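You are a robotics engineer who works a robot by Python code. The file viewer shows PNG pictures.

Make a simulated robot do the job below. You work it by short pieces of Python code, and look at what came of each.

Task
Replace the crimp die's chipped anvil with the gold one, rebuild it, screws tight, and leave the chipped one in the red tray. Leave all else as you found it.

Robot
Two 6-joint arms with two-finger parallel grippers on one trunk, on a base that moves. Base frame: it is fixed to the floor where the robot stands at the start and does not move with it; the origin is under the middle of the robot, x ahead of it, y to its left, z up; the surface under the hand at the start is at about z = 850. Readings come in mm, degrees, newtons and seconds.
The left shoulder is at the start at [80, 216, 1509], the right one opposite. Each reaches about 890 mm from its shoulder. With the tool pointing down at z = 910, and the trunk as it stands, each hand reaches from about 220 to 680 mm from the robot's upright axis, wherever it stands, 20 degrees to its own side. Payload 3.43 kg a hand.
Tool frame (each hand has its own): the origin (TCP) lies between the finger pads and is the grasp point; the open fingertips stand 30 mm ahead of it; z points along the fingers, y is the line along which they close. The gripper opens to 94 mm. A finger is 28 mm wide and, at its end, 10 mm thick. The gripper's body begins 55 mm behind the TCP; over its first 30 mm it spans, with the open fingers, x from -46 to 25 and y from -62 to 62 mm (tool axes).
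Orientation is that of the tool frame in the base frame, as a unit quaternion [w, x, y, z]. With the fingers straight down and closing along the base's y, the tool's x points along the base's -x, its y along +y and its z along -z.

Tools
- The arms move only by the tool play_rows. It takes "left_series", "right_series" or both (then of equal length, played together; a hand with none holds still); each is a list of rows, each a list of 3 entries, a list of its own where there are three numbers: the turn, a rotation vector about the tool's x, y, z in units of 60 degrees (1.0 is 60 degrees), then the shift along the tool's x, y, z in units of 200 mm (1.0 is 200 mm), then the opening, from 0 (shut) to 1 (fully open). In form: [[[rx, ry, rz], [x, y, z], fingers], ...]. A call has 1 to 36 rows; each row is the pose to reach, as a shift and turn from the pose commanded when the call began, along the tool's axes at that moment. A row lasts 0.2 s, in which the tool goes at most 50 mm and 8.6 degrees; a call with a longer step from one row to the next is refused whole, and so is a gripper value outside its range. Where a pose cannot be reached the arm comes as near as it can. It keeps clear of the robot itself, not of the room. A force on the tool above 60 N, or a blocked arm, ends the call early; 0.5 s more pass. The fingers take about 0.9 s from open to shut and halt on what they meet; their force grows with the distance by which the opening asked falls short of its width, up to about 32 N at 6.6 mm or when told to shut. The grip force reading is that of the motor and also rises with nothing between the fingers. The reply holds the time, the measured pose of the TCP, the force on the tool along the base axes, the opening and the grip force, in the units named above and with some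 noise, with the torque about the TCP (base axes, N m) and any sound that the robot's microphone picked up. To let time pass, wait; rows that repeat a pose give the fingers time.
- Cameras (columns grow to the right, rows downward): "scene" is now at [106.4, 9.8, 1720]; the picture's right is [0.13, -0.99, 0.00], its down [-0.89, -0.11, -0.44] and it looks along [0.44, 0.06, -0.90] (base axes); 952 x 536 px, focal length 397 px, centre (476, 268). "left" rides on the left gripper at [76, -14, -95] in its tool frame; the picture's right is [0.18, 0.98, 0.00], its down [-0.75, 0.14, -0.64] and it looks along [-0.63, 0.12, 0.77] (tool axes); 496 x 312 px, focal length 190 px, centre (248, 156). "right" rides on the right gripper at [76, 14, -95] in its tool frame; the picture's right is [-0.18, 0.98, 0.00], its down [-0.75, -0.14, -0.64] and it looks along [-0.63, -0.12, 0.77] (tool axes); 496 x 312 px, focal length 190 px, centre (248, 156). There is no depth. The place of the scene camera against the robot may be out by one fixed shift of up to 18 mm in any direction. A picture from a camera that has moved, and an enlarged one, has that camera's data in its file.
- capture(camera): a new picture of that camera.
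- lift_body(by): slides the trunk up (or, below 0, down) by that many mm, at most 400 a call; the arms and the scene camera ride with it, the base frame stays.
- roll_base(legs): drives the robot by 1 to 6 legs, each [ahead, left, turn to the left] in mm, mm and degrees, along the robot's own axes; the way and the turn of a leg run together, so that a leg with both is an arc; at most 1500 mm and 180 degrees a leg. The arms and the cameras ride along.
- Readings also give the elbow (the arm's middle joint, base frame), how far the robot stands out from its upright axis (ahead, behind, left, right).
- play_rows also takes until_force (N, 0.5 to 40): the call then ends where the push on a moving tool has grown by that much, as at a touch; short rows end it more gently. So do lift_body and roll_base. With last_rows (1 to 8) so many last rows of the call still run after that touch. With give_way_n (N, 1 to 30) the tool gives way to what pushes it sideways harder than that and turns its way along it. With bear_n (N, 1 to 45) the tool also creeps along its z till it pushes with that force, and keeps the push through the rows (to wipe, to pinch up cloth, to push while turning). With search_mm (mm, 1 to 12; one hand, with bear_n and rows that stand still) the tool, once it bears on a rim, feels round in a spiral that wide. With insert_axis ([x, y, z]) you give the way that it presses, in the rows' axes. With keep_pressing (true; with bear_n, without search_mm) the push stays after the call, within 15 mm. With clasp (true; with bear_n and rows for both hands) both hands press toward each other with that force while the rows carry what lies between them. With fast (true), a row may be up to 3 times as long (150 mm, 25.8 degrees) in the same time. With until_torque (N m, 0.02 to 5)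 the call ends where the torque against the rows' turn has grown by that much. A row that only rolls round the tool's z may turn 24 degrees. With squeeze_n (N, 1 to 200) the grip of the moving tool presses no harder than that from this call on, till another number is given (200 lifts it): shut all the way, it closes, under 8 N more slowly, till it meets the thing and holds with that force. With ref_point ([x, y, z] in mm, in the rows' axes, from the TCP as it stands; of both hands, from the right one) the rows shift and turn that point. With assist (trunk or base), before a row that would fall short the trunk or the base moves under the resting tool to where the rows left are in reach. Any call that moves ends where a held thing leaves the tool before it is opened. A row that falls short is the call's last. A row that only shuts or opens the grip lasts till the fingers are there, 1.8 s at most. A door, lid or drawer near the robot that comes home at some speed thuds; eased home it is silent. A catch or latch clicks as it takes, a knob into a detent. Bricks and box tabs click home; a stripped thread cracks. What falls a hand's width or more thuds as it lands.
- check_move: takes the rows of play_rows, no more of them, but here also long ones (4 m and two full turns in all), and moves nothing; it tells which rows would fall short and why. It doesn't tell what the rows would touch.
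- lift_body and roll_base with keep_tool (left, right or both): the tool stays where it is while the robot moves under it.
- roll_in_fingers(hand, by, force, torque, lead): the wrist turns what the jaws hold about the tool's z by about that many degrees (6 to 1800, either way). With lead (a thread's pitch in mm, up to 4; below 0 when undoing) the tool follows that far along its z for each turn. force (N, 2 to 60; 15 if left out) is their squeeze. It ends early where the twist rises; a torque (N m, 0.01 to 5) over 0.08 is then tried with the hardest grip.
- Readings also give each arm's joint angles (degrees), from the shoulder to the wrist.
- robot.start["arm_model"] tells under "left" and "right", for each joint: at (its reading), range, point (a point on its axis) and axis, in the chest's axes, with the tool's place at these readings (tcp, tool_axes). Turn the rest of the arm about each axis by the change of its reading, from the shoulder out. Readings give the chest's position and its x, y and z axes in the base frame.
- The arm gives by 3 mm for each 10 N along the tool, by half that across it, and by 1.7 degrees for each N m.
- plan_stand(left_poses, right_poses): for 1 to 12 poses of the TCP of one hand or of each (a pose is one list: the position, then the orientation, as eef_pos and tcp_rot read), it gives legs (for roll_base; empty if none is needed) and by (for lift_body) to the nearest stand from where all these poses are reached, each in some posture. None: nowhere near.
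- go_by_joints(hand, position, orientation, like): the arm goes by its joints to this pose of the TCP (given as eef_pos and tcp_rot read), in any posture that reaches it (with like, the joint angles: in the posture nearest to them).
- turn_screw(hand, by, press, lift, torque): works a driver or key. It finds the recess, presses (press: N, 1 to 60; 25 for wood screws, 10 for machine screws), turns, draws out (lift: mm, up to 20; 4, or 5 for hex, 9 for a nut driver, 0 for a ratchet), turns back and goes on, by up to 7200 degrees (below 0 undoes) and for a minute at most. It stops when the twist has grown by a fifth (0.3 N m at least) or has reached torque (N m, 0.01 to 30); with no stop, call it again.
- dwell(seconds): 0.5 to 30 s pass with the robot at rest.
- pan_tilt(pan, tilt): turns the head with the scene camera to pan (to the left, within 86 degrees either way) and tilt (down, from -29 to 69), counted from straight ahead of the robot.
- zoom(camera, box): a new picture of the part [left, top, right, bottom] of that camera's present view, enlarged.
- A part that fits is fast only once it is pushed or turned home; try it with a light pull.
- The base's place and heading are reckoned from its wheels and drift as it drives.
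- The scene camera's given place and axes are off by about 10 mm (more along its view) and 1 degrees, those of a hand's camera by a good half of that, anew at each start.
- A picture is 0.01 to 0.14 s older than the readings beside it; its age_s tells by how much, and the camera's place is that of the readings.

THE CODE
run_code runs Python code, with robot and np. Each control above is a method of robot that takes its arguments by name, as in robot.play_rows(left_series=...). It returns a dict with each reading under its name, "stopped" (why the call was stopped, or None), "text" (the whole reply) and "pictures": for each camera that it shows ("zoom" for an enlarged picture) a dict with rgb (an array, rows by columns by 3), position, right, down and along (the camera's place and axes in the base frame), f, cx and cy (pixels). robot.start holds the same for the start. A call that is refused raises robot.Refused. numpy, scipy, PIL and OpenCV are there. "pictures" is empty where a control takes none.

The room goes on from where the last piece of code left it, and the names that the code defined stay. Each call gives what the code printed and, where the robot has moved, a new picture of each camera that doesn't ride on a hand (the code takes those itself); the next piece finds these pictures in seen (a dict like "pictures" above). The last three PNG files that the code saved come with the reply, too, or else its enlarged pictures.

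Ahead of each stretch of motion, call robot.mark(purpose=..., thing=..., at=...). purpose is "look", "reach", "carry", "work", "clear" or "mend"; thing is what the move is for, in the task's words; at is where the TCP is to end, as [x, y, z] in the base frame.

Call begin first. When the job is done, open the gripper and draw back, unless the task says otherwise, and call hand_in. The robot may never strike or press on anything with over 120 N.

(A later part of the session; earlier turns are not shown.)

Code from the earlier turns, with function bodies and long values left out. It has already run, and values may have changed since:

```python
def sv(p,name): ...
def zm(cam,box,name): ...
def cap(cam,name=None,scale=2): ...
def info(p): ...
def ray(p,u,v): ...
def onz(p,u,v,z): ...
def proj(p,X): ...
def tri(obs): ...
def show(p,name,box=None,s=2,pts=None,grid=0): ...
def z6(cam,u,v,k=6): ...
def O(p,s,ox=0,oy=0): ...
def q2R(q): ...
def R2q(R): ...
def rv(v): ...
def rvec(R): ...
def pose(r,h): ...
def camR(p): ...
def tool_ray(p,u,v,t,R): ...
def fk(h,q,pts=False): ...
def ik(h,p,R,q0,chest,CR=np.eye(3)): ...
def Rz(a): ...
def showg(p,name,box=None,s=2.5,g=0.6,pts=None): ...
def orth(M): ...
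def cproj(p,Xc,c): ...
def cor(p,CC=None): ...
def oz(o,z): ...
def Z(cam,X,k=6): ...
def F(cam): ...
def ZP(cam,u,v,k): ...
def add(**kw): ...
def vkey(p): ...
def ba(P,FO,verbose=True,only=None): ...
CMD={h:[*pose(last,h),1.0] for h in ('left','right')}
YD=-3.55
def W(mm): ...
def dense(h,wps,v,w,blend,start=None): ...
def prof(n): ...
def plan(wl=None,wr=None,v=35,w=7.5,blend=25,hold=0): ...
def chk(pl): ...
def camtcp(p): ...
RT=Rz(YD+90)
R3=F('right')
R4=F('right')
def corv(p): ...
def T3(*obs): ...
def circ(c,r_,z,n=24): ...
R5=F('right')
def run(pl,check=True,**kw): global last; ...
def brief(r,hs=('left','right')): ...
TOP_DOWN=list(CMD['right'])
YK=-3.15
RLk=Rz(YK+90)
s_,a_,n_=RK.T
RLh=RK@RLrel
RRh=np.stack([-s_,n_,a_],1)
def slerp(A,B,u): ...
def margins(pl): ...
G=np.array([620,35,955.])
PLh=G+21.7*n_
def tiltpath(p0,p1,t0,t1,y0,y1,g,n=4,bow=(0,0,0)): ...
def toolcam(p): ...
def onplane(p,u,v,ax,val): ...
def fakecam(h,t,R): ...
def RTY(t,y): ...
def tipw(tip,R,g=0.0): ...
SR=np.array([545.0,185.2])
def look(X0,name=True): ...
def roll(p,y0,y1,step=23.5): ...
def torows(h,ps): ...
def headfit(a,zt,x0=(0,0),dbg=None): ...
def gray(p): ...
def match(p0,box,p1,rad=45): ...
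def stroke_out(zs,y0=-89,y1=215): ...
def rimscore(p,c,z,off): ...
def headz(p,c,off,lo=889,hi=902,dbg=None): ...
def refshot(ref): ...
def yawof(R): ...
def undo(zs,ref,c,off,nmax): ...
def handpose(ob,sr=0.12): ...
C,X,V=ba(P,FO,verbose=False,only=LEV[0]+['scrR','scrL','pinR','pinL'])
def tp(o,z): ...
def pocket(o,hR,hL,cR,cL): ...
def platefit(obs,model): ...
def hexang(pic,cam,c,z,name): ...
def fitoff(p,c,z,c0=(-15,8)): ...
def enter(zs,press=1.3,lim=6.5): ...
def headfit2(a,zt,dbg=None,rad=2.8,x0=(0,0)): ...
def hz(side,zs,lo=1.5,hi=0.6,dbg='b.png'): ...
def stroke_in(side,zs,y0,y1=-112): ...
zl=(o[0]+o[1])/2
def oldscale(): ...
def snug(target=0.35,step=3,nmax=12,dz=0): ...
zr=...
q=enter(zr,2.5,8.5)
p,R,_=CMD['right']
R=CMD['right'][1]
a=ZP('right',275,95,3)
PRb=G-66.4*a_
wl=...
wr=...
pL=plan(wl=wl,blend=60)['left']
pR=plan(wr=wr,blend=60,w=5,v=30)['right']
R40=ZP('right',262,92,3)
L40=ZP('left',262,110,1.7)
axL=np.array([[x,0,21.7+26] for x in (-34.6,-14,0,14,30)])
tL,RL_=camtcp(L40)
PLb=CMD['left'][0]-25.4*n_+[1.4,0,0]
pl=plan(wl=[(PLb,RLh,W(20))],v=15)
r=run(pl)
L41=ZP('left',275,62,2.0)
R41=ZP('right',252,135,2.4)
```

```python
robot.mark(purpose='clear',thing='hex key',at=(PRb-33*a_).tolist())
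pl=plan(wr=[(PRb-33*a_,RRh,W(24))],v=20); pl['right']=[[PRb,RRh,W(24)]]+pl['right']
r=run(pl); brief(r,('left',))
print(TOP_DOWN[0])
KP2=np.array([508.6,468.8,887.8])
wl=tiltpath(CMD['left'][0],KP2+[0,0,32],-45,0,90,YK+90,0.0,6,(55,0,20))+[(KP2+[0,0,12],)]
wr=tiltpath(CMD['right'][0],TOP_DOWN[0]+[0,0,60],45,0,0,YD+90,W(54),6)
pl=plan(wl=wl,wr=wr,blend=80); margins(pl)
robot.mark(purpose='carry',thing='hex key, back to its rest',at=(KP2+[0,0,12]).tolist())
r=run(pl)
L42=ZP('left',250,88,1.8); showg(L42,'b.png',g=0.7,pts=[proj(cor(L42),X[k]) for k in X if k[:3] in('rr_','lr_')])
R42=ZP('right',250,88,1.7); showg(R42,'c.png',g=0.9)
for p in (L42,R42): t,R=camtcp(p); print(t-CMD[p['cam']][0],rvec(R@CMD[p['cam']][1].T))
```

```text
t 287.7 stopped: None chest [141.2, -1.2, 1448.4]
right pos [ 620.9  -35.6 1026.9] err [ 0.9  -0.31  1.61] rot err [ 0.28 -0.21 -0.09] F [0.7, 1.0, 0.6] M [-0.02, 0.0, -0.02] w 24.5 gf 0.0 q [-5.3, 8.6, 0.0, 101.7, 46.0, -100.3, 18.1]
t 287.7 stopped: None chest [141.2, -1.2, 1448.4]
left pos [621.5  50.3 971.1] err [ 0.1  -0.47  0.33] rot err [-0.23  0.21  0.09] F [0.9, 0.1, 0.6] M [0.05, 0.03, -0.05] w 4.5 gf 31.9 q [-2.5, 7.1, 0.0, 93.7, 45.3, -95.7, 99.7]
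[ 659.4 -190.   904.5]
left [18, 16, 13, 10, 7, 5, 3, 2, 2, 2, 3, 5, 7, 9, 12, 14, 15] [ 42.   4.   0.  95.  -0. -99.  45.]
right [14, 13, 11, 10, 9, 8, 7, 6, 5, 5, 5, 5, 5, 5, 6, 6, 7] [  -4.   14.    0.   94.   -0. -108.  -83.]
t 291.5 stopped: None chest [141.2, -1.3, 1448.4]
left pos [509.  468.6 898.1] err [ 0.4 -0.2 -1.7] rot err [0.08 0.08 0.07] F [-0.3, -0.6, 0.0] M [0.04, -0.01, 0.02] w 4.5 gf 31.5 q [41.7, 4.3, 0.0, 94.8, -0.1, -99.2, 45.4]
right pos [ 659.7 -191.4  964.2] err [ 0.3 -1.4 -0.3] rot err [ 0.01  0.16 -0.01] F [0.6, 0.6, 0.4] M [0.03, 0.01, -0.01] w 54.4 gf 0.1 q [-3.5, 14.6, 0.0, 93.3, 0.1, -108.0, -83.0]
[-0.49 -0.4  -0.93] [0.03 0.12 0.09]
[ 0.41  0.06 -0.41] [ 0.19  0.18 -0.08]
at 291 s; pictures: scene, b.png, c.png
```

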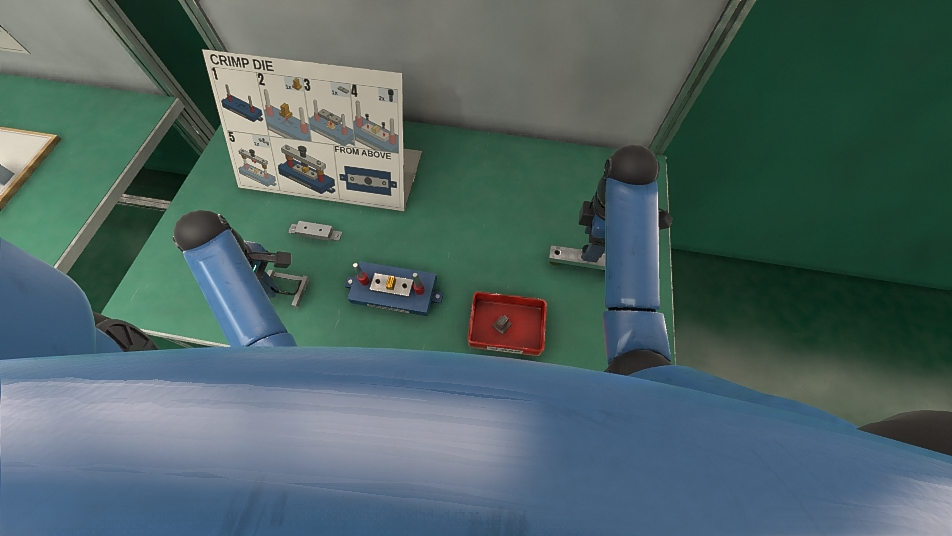

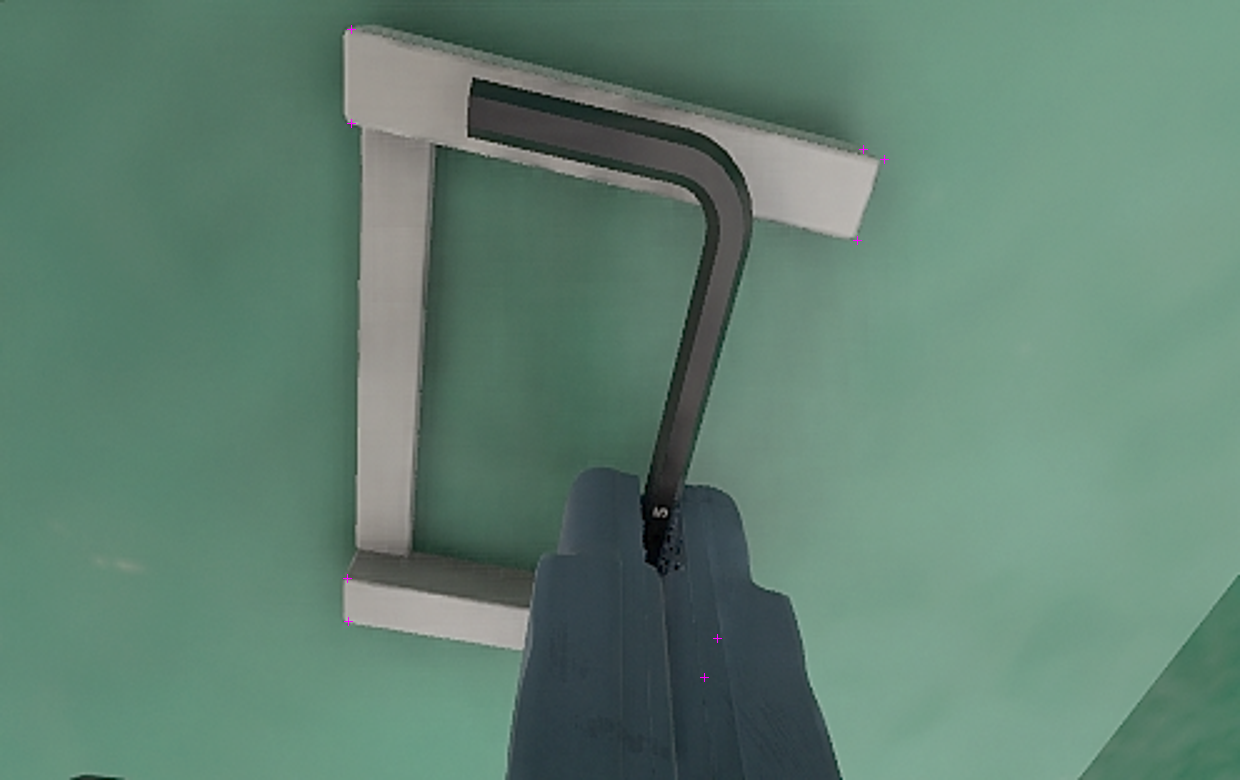

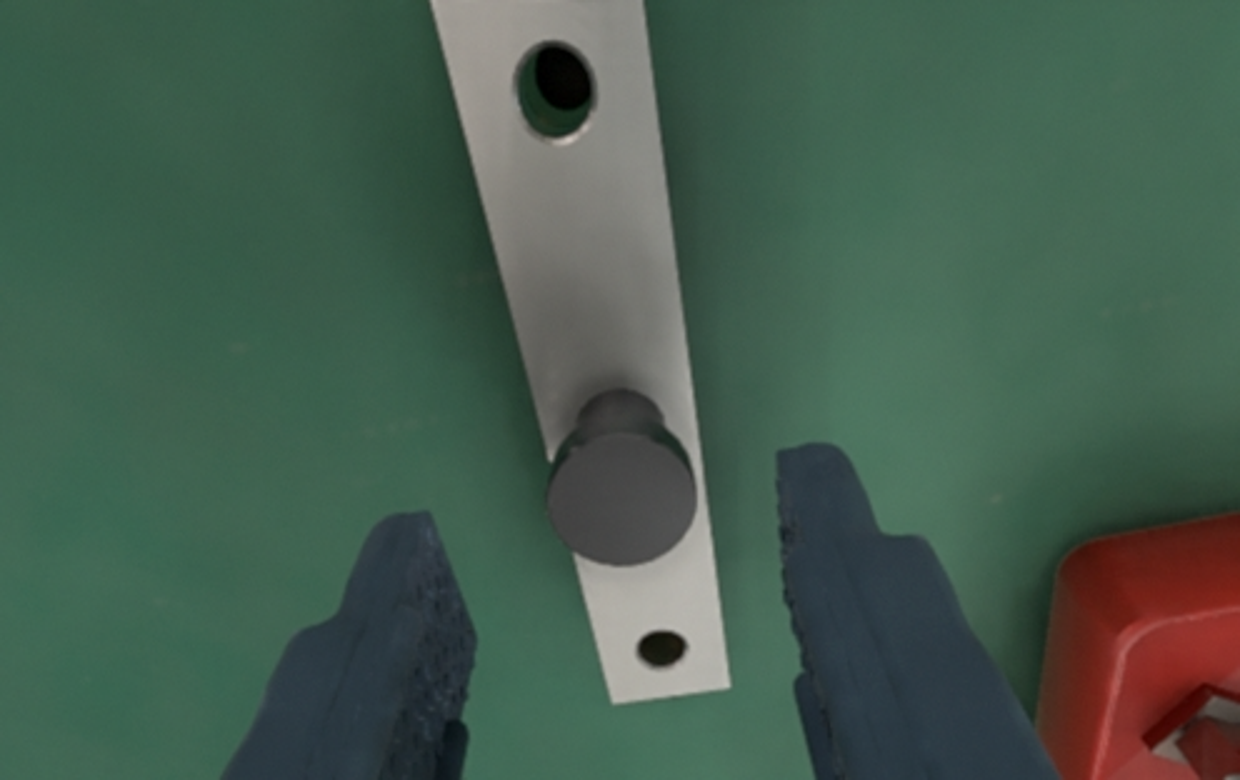

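```python
p=CMD['left'][0]+[0,0.7,0]
r=run(plan(wl=[(p+[0,0,-4],),(p+[0,0,-13.5],)],v=2.5,blend=1),until_force=3)
L43=ZP('left',250,88,1.8); showg(L43,'a.png',g=0.7,s=2)
r42=O(R42,2.5); r3=O(R3,2.5); r5=O(R5,2.5)
f42=platefit([r42(556,92),r42(662,649),r42(731,688),r42(611,705)],[(60,0,0),(-60,0,0),(-76,16,0),(-76,-16,0)])
f5=platefit([r5(443,3),r5(561,92),r5(654,493),r5(616,527)],[(76,-16,0),(60,0,0),(-60,0,0),(-76,-16,0)])
l43=O(L43,2.5)
```

```text
on line left [508.6  469.5  888.51]
t 293.6 stopped: stopped in row 8 (left hand): the force on the tool changed by as much as was asked; the commanded pose now lies on the row's line, as far along as the tool got chest [141.1, -1.4, 1448.4]
left pos [507.6 468.6 888.7] err [-1.   -0.9   0.19] rot err [0.08 0.08 0.07] F [-0.8, 0.6, 1.5] M [0.01, 0.0, -0.03] w 4.5 gf 32.1 q [41.7, 4.2, 0.0, 93.1, -0.1, -97.4, 45.3]
fit [ 0.93  1.44 73.76  0.09] res 0.69
fit [ 0.41  0.06 14.29  0.01] res 0.57
at 294 s; pictures: scene, a.png
```

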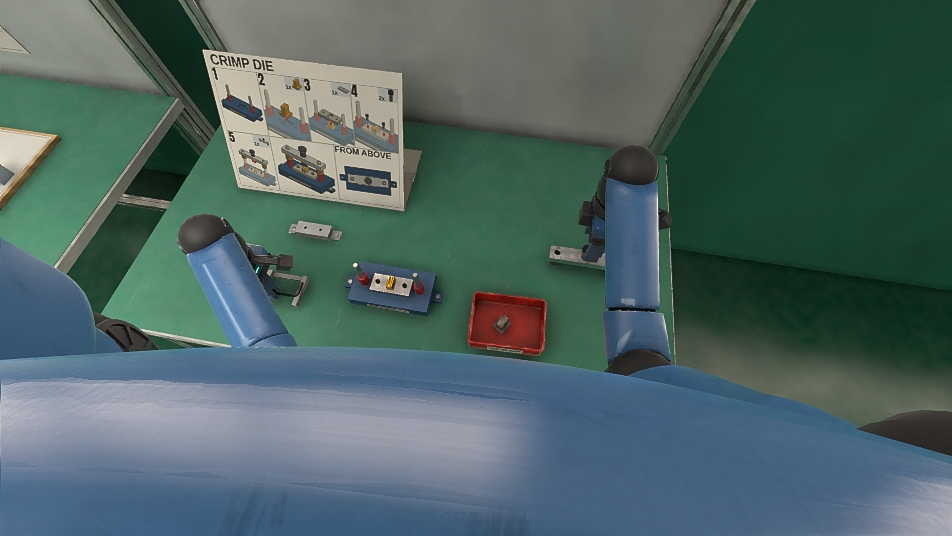

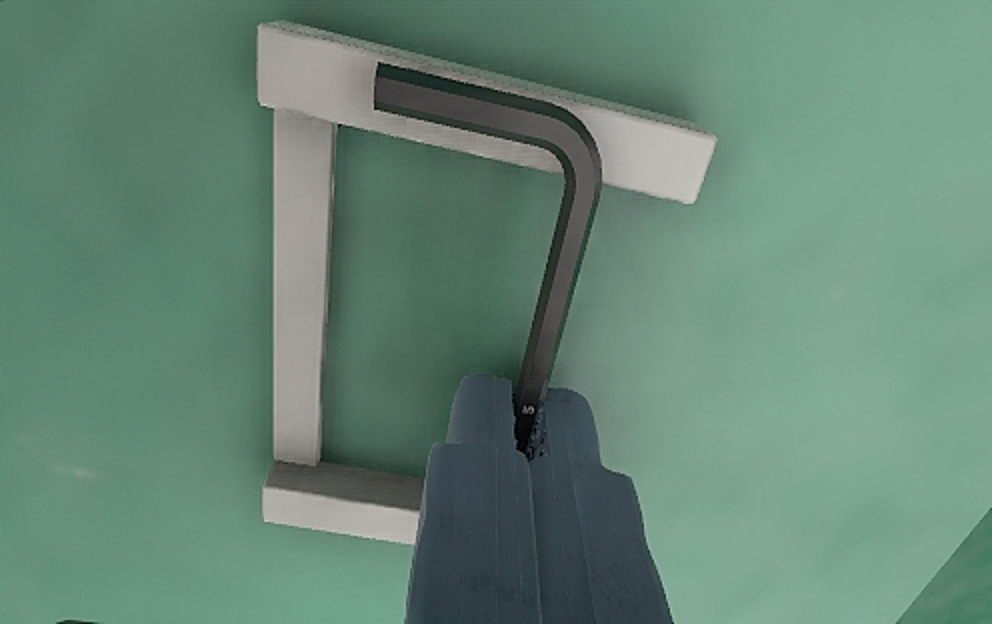

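```python
p=CMD['left'][0]
robot.mark(purpose='clear',thing='hex key',at=[p[0],p[1],960])
r=run({'left':[[p,RLk,W(26)]]})
pr,Rr,_=CMD['right']; pg=pr+Rr@(f42[:3]-f5[:3]); print(pg)
robot.mark(purpose='reach',thing='top plate of the crimp die',at=pg.tolist())
pl=plan(wl=[(p+[0,0,30],RLk,W(26)),([p[0],p[1],960],RLk,1.0)],wr=[(pg,RT,W(52))],v=25)
pl['left']+=[pl['left'][-1]]; pl['right']+=[[pg,RT,0.0]]
r=run(pl)
R44=F('right'); showg(R44,'a.png',g=0.8,s=2); L44=ZP('left',250,88,1.8); showg(L44,'b.png',g=0.7,s=2,pts=[proj(cor(L44),X[k]) for k in ('key5','keytip','keyshort')])
```

```text
t 294.3 stopped: None chest [141.2, -1.3, 1448.4]
left pos [507.7 468.6 888.3] err [-0.9  -0.9  -0.21] rot err [0.08 0.08 0.07] F [0.5, 0.4, 1.0] M [-0.01, -0.04, 0.0] w 25.6 gf 0.0 q [41.7, 4.2, 0.0, 93.1, -0.1, -97.3, 45.4]
{'left_mean force': [-0.1, 0.01, 0.2], 'right_mean force': [-0.23, 0.17, 0.0]}
[ 657.99 -190.44  905.03]
t 296.7 stopped: None chest [141.6, -1.4, 1448.4]
left pos [509.7 469.6 960.4] err [1.1 0.1 0.4] rot err [-0.25 -0.24  0.07] F [0.2, -0.1, -0.1] M [0.01, 0.01, -0.02] w 94.1 gf 0.0 q [42.0, 5.8, 0.0, 104.2, 0.3, -110.0, 45.2]
right pos [ 657.5 -189.5  905.1] err [-0.49  0.94  0.07] rot err [ 0.09  0.24 -0.01] F [0.0, -0.7, -0.2] M [-0.01, -0.01, 0.02] w 31.9 gf 32.7 q [-3.5, 13.3, 0.0, 84.2, 0.2, -97.8, -82.9]
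at 297 s; pictures: scene, a.png, b.png
```

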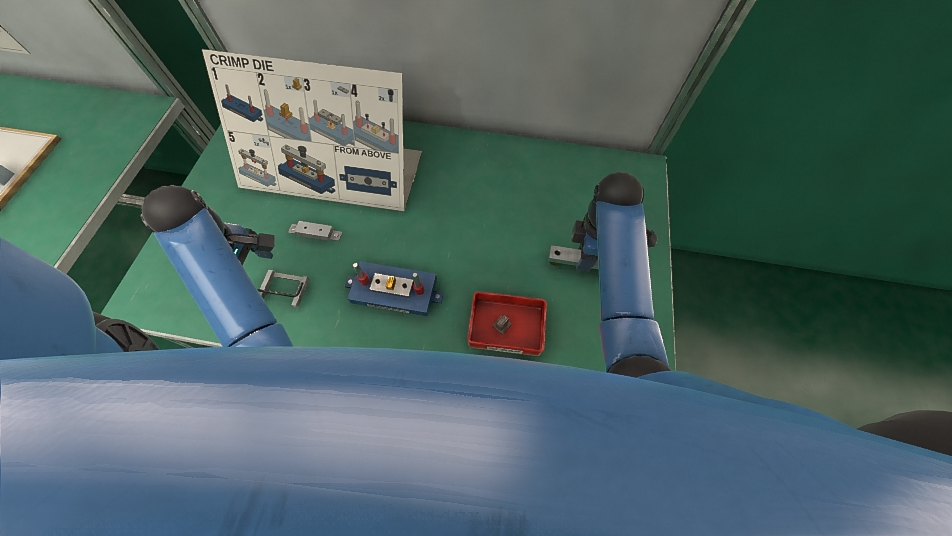

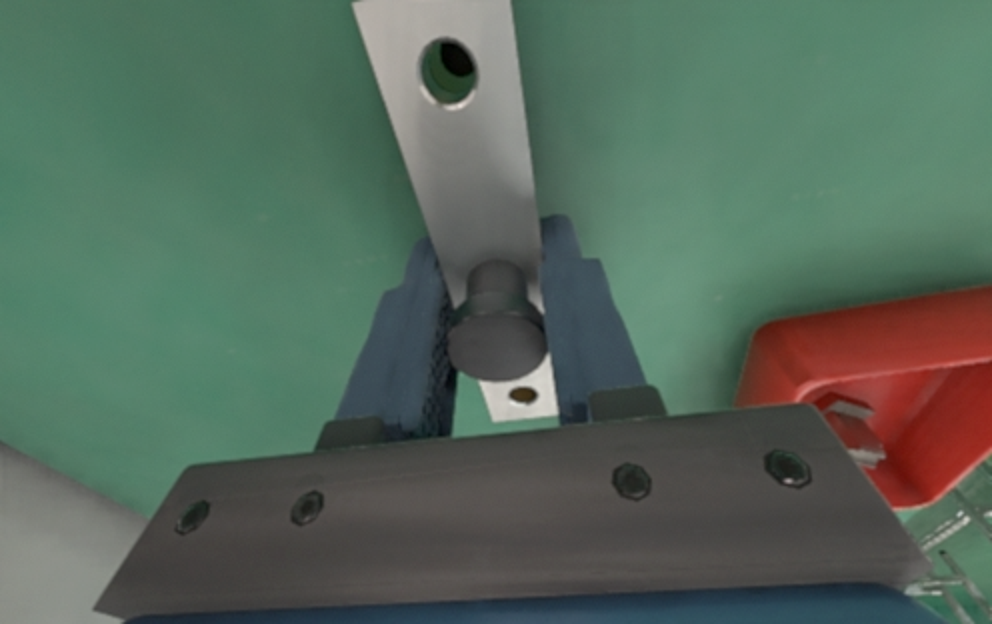

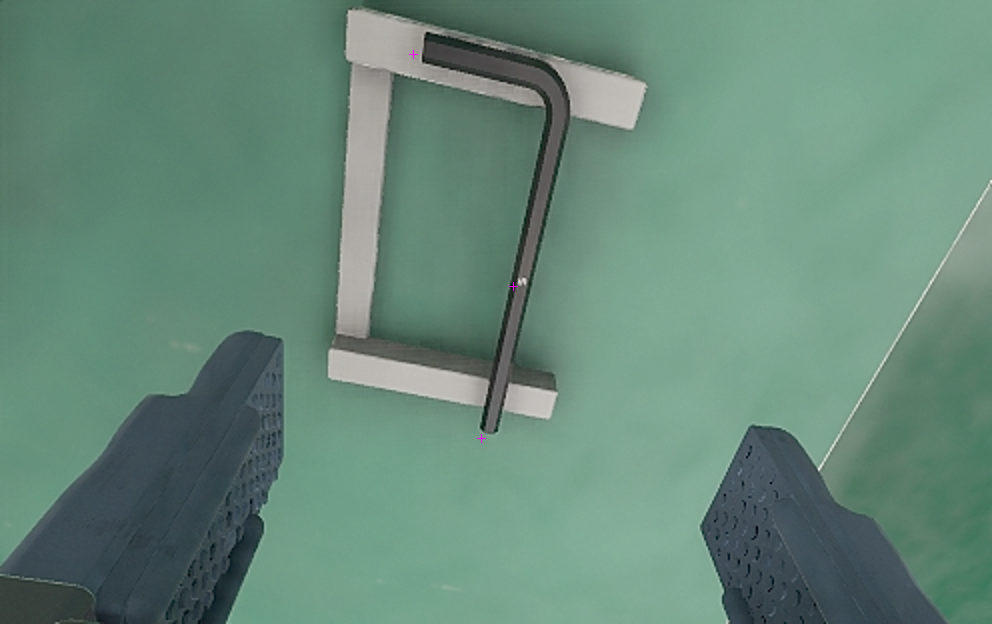

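```python
S45=Z('scene',[547,214,890],6); show(S45,'a.png',[276,148,676,388],3)
PU=np.array([547.6,213.9,1022.])
robot.mark(purpose='carry',thing='top plate of the crimp die',at=[*PU[:2],959])
pl=plan(wr=[(pg+[0,0,42],),([655,-130,962],),([612,145,1021],),(PU+[0,0,1],),(PU,)],v=35,blend=40); margins(pl)
r=run(pl)
R45=F('right'); showg(R45,'b.png',g=0.8,s=2.5,pts=[proj(cor(R45),X[k]) for k in ('pinR','pinL')])
R45z=ZP('right',226,36,5); showg(R45z,'c.png',g=0.8,pts=[proj(cor(R45z),X['pinR'])])
t,R=camtcp(R45); print(t-CMD['right'][0],rvec(R@CMD['right'][1].T),'before',camtcp(R4)[0],t)
```

```text
right [16, 13, 9, 8, 7, 6, 5, 4, 4, 4, 4, 5, 5, 6, 6, 6, 6] [ -53.   33.    0.   75.    0. -108.  -34.]
t 300.4 stopped: None chest [141.6, -1.0, 1448.4]
right pos [ 549.5  213.7 1024.9] err [ 1.9 -0.2  2.9] rot err [ 0.09  0.24 -0.01] F [0.9, -0.1, -4.2] M [-0.01, 0.0, 0.0] w 31.9 gf 31.7 q [-52.8, 33.1, 0.0, 75.2, 0.3, -108.4, -33.6]
[2.17 0.98 2.38] [ 0.02  0.16 -0.11] before [ 547.48  214.81 1020.46] [ 549.77  214.88 1024.38]
at 300 s; pictures: scene, a.png, b.png, c.png
```

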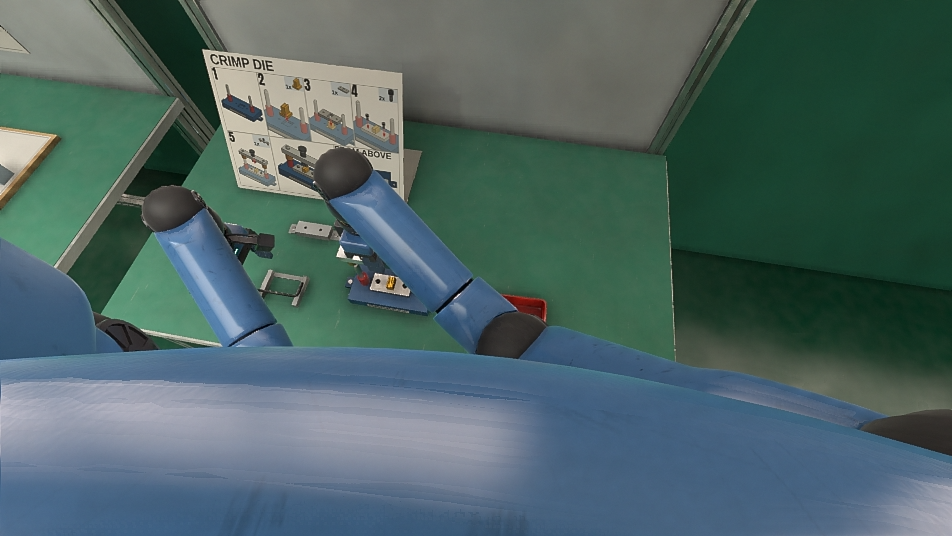

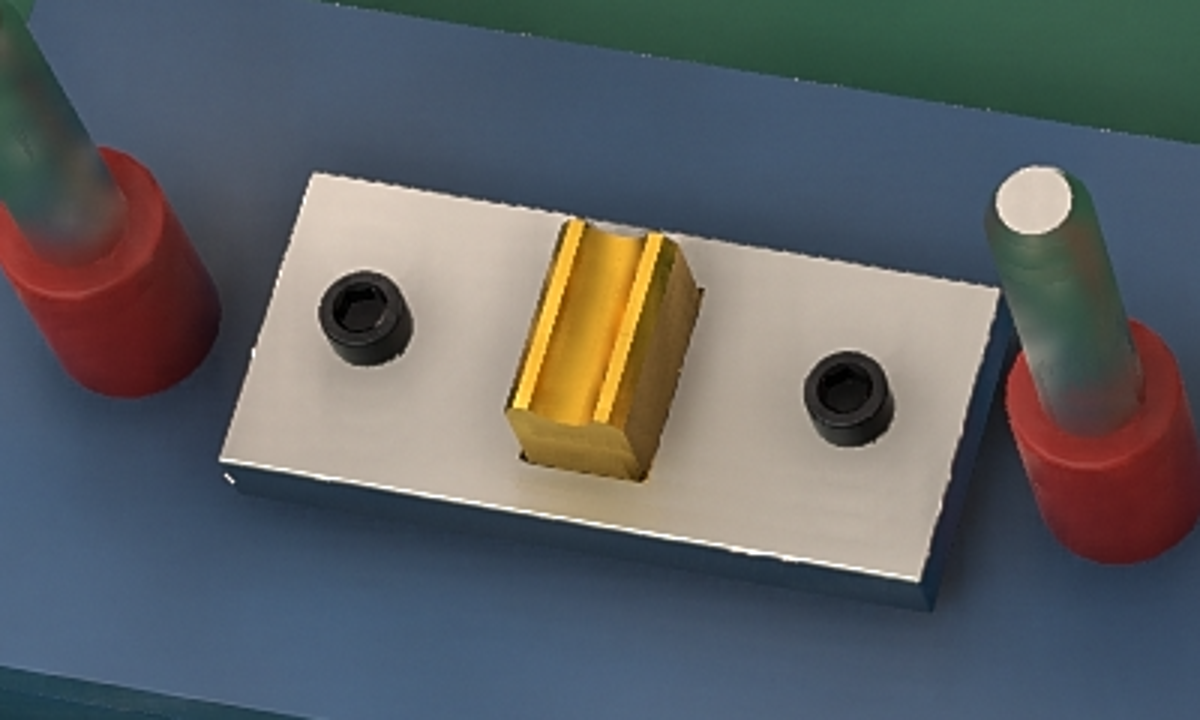

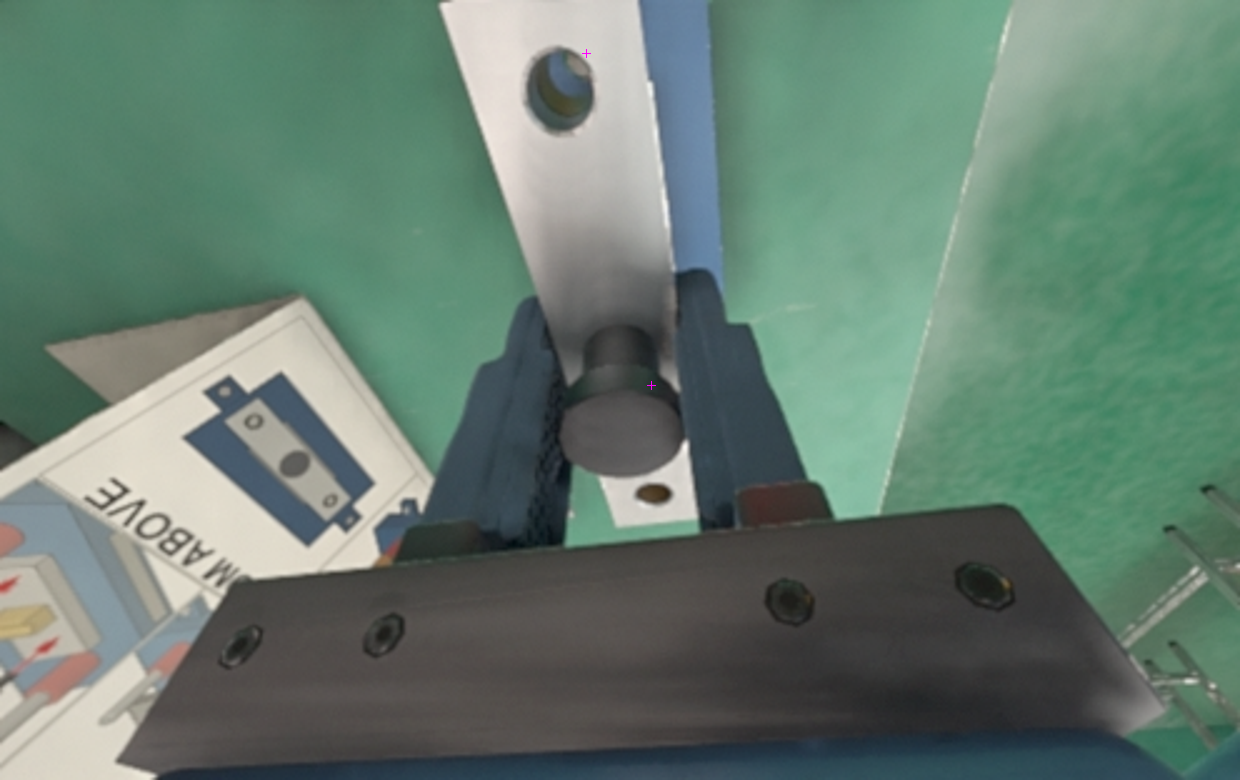

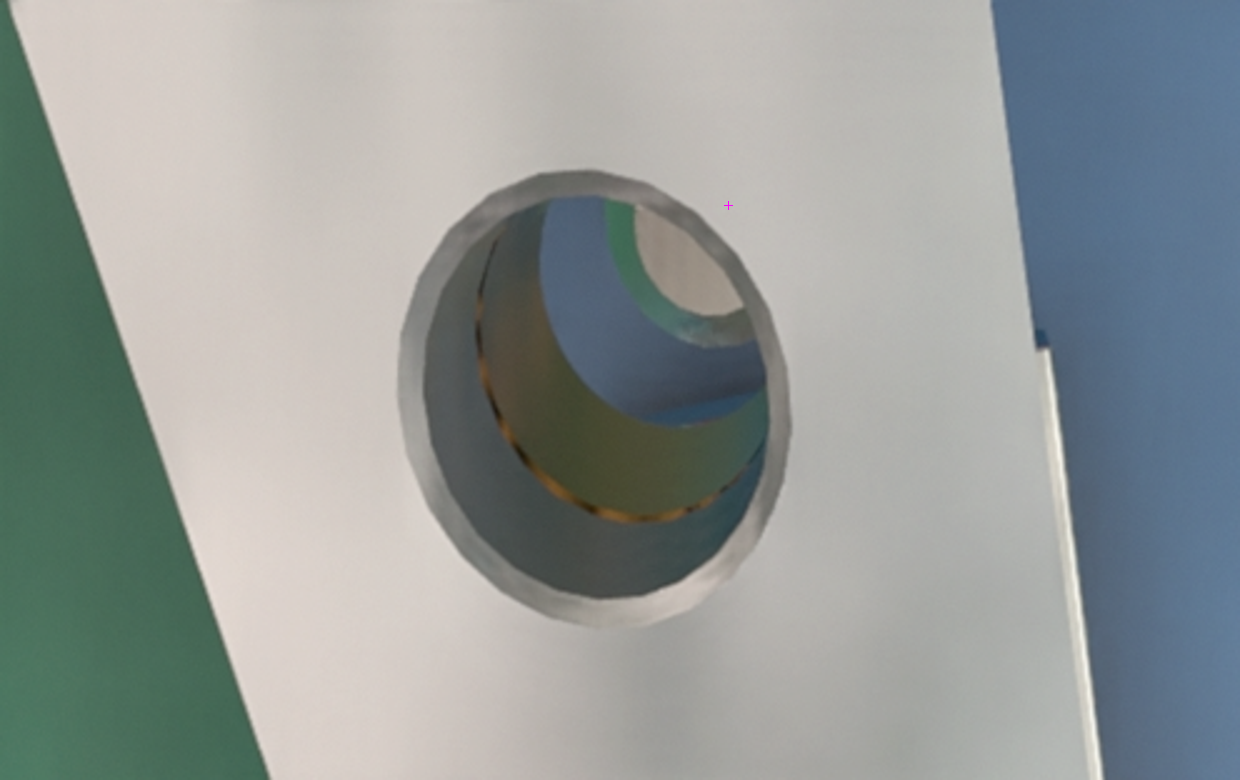

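```python
print(CMD)
print({k:np.round(v,1) for k,v in X.items()})
try:
    print(handpose([('pinR',O(R45z,2.5)(700,235))]))
except Exception as e:
    print('err',e)
R46=F('right'); show(R46,'r46',None,2) if False else None
```

```text
{'left': [array([508.6, 469.5, 960. ]), array([[-0.05, -1.  ,  0.  ],
       [-1.  ,  0.05,  0.  ],
       [ 0.  ,  0.  , -1.  ]]), 1.0], 'right': [array([ 547.6,  213.9, 1022. ]), array([[-0.06, -1.  ,  0.  ],
       [-1.  ,  0.06,  0.  ],
       [ 0.  ,  0.  , -1.  ]]), 0.0]}
{'base_tnr': array([497.9, 131.8, 875.4]), 'base_bnr': array([497.9, 131.9, 851.5]), 'clamp_tnr': array([526.4, 173. , 885.3]), 'top_tnr': array([527.1, 138.8, 943.6]), 'top_bnr': array([527. , 139. , 927.8]), 'pinR': array([544. , 153.8, 953.6]), 'scrR': array([545.7, 184.7, 891.4]), 'scrL': array([549.3, 242.5, 891.5]), 'boltR': array([541.6, 116.9, 861.5]), 'knob': array([547.5, 213.4, 972.7]), 'rr_no': array([484.9, 408.3, 864.2]), 'rr_ni': array([485.4, 418.1, 864.3]), 'rr_fo': array([554.1, 404.3, 864.2]), 'rr_fi': array([554.6, 414.1, 864.2]), 'rr_bno': array([484.7, 408.7, 851.5]), 'lr_fo': array([559.5, 493.8, 864.2]), 'lr_fi': array([559. , 484.3, 864.2]), 'g_b1': array([726.9,   0.8, 851.5]), 'g_b0': array([737.7, -26.2, 851.4]), 'pinL': array([551.2, 273.4, 953.7]), 'top_tnl': array([536.4, 290.3, 943.7]), 'top_tfl': array([568.2, 288.3, 943.7]), 'top_tfr': array([558.8, 137. , 943.7]), 'top_bnl': array([536.3, 290.5, 927.9]), 'clamp_tnl': array([531.6, 256.4, 885.4]), 'base_tnl': array([508.4, 300.7, 875.4]), 'base_bnl': array([508.3, 300.6, 851.4]), 'base_tfr': array([587.4, 126.6, 875.5]), 'boltL': array([553.6, 310.4, 861.5]), 'lr_no': array([490.2, 497.6, 864.2]), 'lr_ni': array([489.7, 488. , 864.2]), 'key5': array([507.6, 456.3, 869.5]), 'keytip':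 array([510.1, 503.3, 869.4]), 'keyshort': array([537.6, 409.6, 869.4]), 'g_t1': array([727.3,   0.8, 858. ]), 'g_t0': array([738.2, -26.4, 858. ]), 'g_t2': array([752.5,  11.1, 858.2]), 'g_s1': array([734.3,   0.8, 880.7]), 'g_s0': array([743.2, -21.4, 880.7]), 'g_s2': array([747.4,   6. , 880.7]), 'clamp_tfr': array([564.2, 170.7, 885.4]), 'win_nr': array([534.6, 206.6, 885.5]), 'win_nl': array([535.6, 222. , 885.5]), 'win_fr': array([559.9, 205.1, 885.5]), 'pk_nr': array([531.7, 200.2, 875.5]), 'pk_nl': array([533.4, 228.9, 875.4]), 'pk_fr': array([562.6, 198.4, 875.5]), 'pk_fl': array([564.1, 227.2, 875.5]), 'holeR': array([546.1, 184.6, 875.5])}
pnp [ 547.92  214.02 1024.35] vs cmd [0.32 0.12 2.35] vs reading [-1.86 -0.86 -0.03] rot vs cmd [ 0.02  0.17 -0.11] res 0.0
(array([ 547.92,  214.02, 1024.35]), array([[-0.06, -1.  , -0.  ],
       [-1.  ,  0.06,  0.  ],
       [-0.  ,  0.  , -1.  ]]))
at 300 s; pictures: none, as the robot has not moved
```

```python
robot.mark(purpose='carry', thing='top plate of the crimp die', at=[547.4,213.9,957])
r=run(plan(wr=[(np.array([547.35,213.9,1010.]),),(np.array([547.35,213.9,952.]),)],v=5,blend=5),until_force=9)
print(r['text'])
R47=F('right'); show(R47,'r47.png',None,2)
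S47=Z('scene',[547,214,900],4); show(S47,'s47.png',None,1.3)
```

```text
on line right [547.35 213.9  956.67]
t 304.9 stopped: stopped in row 18 (right hand): the force on the tool changed by as much as was asked; the commanded pose now lies on the row's line, as far along as the tool got chest [141.2, -1.2, 1448.3]
right pos [549.3 213.6 956.4] err [ 1.95 -0.3  -0.27] rot err [ 0.09  0.24 -0.01] F [0.7, -0.3, -1.1] M [-0.15, 0.04, 0.01] w 31.9 gf 31.8 q [-52.8, 31.7, 0.0, 65.4, 0.2, -97.2, -33.7]
time_s: 304.9
left_eef_pos: [509.4, 469.7, 960.3]
left_tcp_rot: [0.0, -0.688, 0.726, -0.003]
left_contact_force: [0.5, -0.1, 0.3]
left_moment: [-0.01, -0.04, 0.0]
left_grip_width: 94.1
left_gripper_force: 0.1
left_joint angles: [42.0, 5.8, 0.0, 104.2, 0.3, -110.0, 45.2]
left_elbow: [275.7, 262.8, 1092.6]
right_eef_pos: [549.3, 213.6, 956.4]
right_tcp_rot: [-0.001, -0.685, 0.729, 0.002]
right_contact_force: [0.7, -0.3, -1.1]
right_moment: [-0.15, 0.04, 0.01]
right_grip_width: 31.9
right_gripper_force: 31.8
right_joint angles: [-52.8, 31.7, 0.0, 65.4, 0.2, -97.2, -33.7]
right_elbow: [353.9, -42.1, 1159.0]
right joints allow a turn about the tool's z of: [200.0, -130.0]
trunk travel left (down, up): [-780.0, 60.0]
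robot x, y, heading: [146.7, -0.5, -0.1]
stands out: [461.0, 359.0, 527.0, 313.0]
chest position: [141.2, -1.2, 1448.3]
chest axes: [[1.0, -0.0026, -0.0002], [0.0026, 1.0, -0.0001], [0.0002, 0.0001, 1.0]]
head pan, tilt: [7.3, 63.8]
stopped in row 18 (right hand): the force on the tool changed by as much as was asked; the commanded pose now lies on the row's line, as far along as the tool got
at 305 s; pictures: scene, r47.png, s47.png
```

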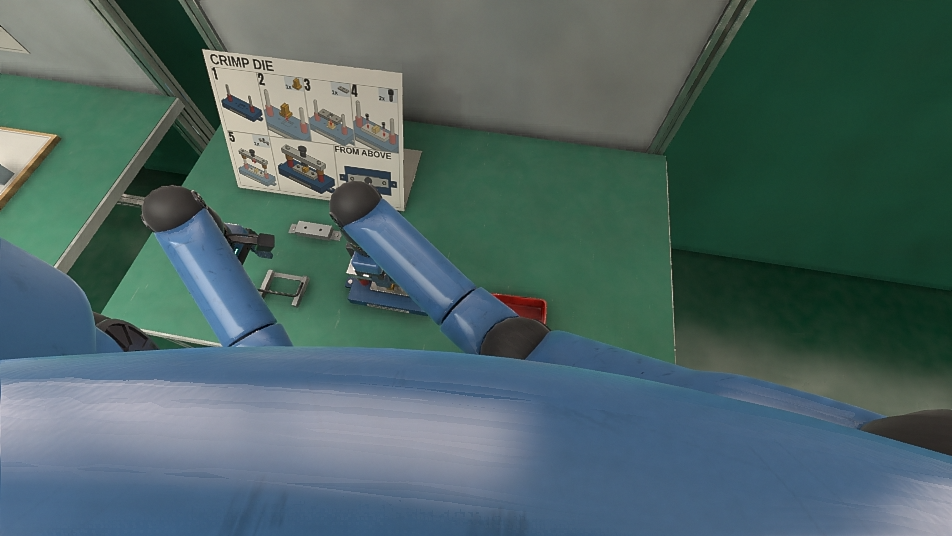

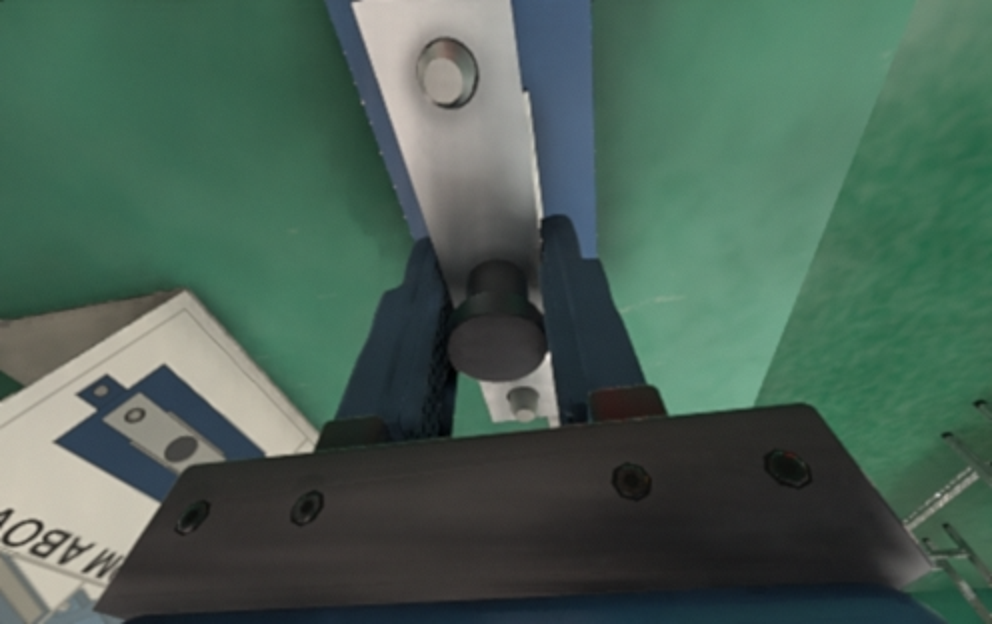

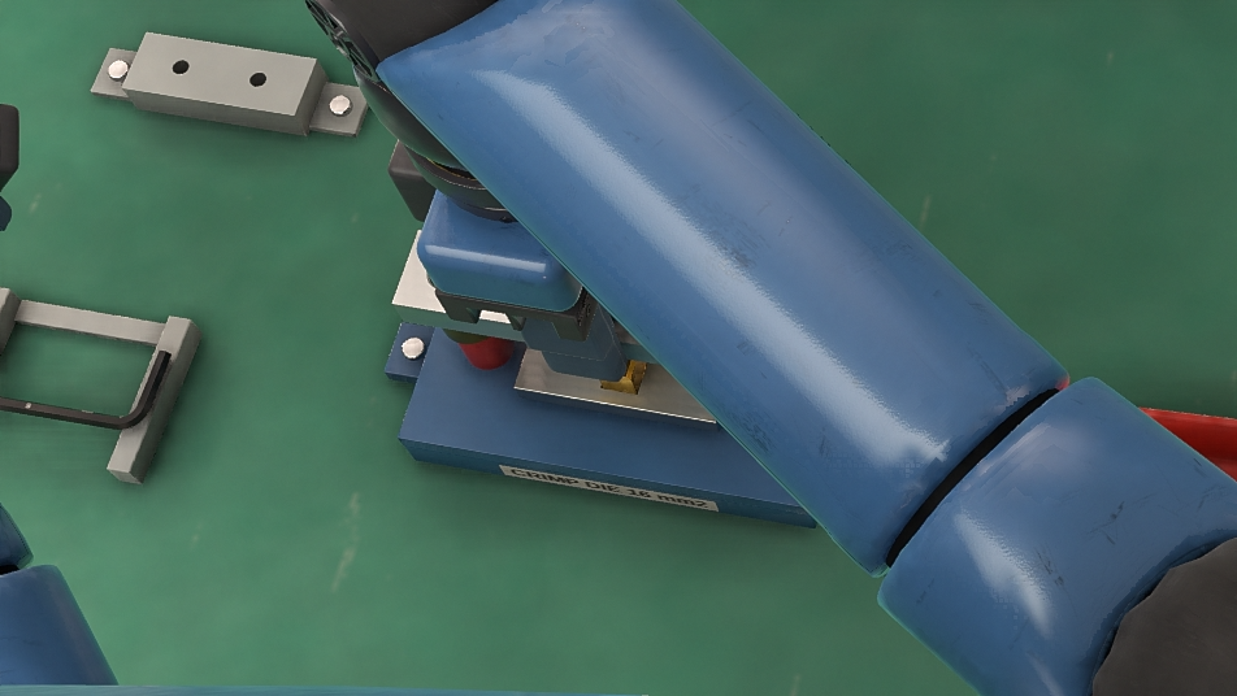

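```python
S48=Z('scene',[540,270,930],6)
show(S48,'s48.png',None,1.5,pts=[proj(cor(S48),X[k]) for k in ('top_tnl','top_bnl','top_tfl','base_tnl','clamp_tnl','boltL')])
R48=Z('right',X['pinR'],3)
show(R48,'r48.png',None,2)
print(camtcp(R48)[0])
pl=plan(wr=[(np.array([547.35,213.9,1005.]),RT,W(56)),(np.array([560,150,1012.]),RT,W(70)),(np.array([560,-60,990.]),RT,1.0)],v=30,blend=20)
print(len(pl['right'])); print(chk(pl)); 
try: print(margins(pl))
except Exception as e: print(e)
for p in pl['right']: print(np.round(p[0],1), round(p[2],2))
```

```text
[549.01 214.02 956.8 ]
14
every row is in reach
right [16, 14, 10, 7, 4, 2, 1, 0, 0, 0, 0, 0, 0, 0] [ -25.    5.    0.  110.   -0. -116.  -62.]
None
[547.4 213.9 961.6] 0.6
[547.4 213.9 976.4] 0.6
[548.  210.8 998.1] 0.6
[ 552.3  189.  1007.7] 0.74
[ 557.8  160.2 1010.6] 0.74
[ 560.  131. 1010.] 1.0
[ 560.   101.6 1006.9] 1.0
[ 560.    72.2 1003.9] 1.0
[ 560.    42.8 1000.8] 1.0
[560.   13.5 997.7] 1.0
[560.  -15.9 994.6] 1.0
[560.  -40.4 992.1] 1.0
[560.  -55.1 990.5] 1.0
[560. -60. 990.] 1.0
at 305 s; pictures: scene, s48.png, r48.png
```

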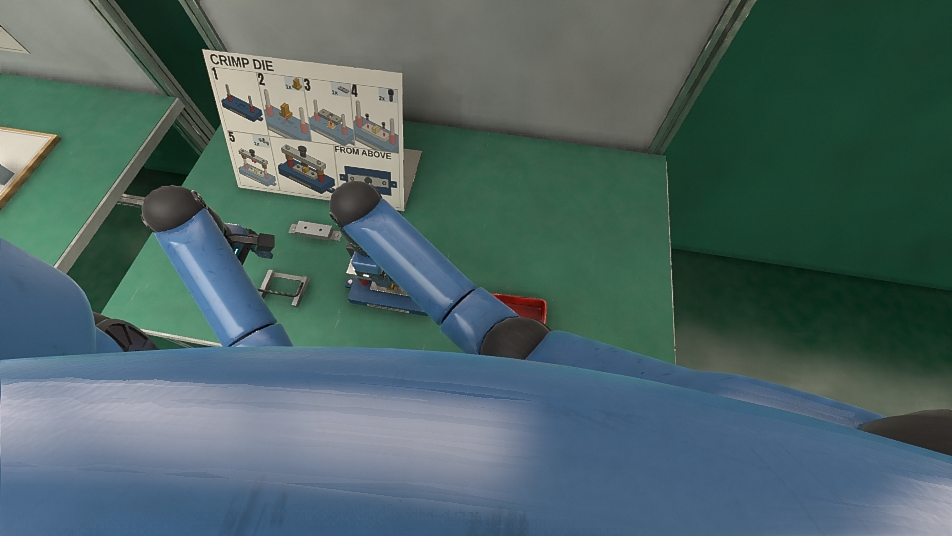

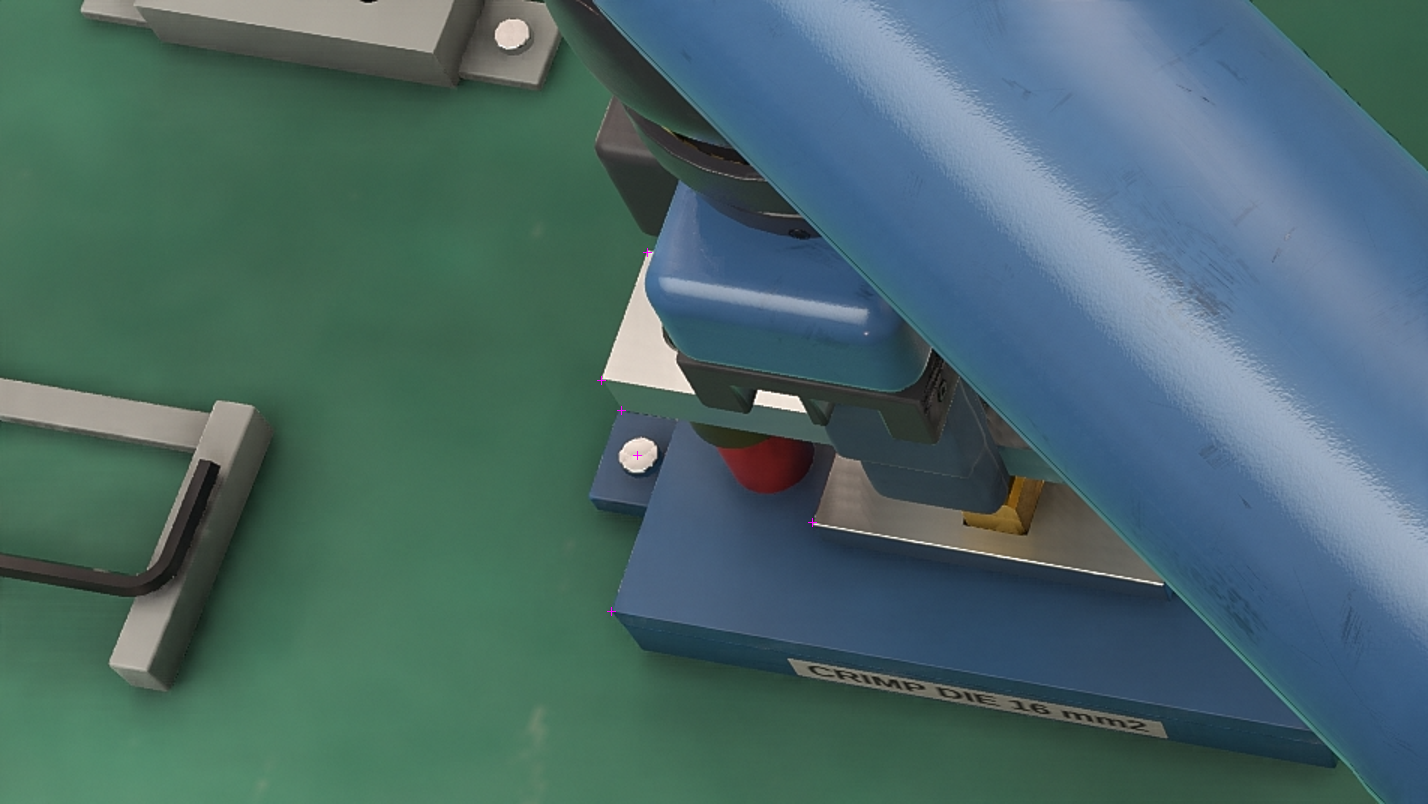

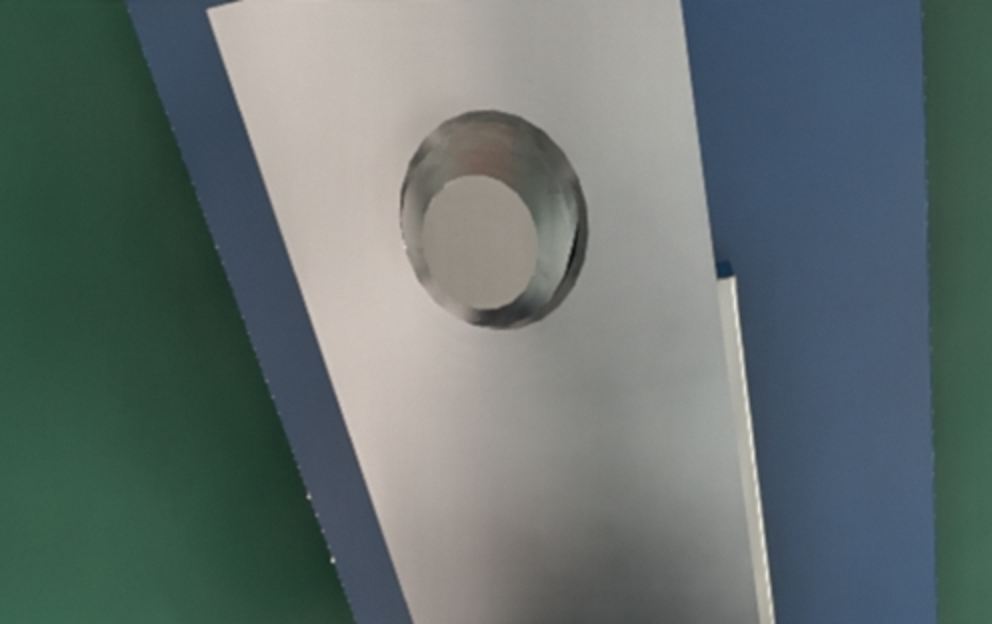

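```python
Rend=rv(np.array([0,-20.,0]))@Rz(45)
print(Rend.round(2))
pl=plan(wr=[(np.array([547.35,213.9,1022.]),RT,W(58)),(np.array([565,-140,1040.]),Rend,1.0)],v=32,blend=14)
pl['right']=[[CMD['right'][0].copy(),CMD['right'][1].copy(),W(58)]]+pl['right']
print(len(pl['right'])); print(chk(pl)); margins(pl)
for p in pl['right']: print(np.round(p[0],1), np.round(rvec(p[1]@RT.T),1), round(p[2],2))
```

```text
[[-0.66 -0.66  0.34]
 [-0.71  0.71  0.  ]
 [-0.24 -0.24 -0.94]]
18
every row is in reach
right [17, 16, 14, 10, 6, 4, 3, 2, 2, 2, 2, 3, 4, 5, 7, 8, 9, 10] [ -16.   -6.    0.  130.   -6. -105.  -32.]
[547.4 213.9 956.7] [0. 0. 0.] 0.62
[547.4 213.9 961.7] [0. 0. 0.] 0.62
[547.4 213.9 976.7] [0. 0. 0.] 0.62
[ 547.4  213.9 1001.7] [0. 0. 0.] 0.62
[ 547.8  203.9 1022.2] [ 0.2 -0.5 -1.2] 1.0
[ 549.3  174.3 1024. ] [ 0.8 -2.1 -4.6] 1.0
[ 550.8  144.4 1025.5] [ 1.4 -3.8 -8.1] 1.0
[ 552.3  114.4 1027.1] [  2.   -5.4 -11.5] 1.0
[ 553.8   84.5 1028.6] [  2.6  -7.  -15. ] 1.0
[ 555.3   54.6 1030.1] [  3.3  -8.6 -18.5] 1.0
[ 556.8   24.6 1031.6] [  3.9 -10.2 -21.9] 1.0
[ 558.3   -5.3 1033.1] [  4.5 -11.8 -25.4] 1.0
[ 559.8  -35.2 1034.7] [  5.1 -13.5 -28.9] 1.0
[ 561.3  -65.2 1036.2] [  5.7 -15.1 -32.3] 1.0
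[ 562.8  -95.1 1037.7] [  6.3 -16.7 -35.8] 1.0
[ 564. -120. 1039.] [  6.8 -18.  -38.7] 1.0
[ 564.8 -135.  1039.7] [  7.1 -18.8 -40.4] 1.0
[ 565. -140. 1040.] [  7.2 -19.1 -41. ] 1.0
at 305 s; pictures: scene
```

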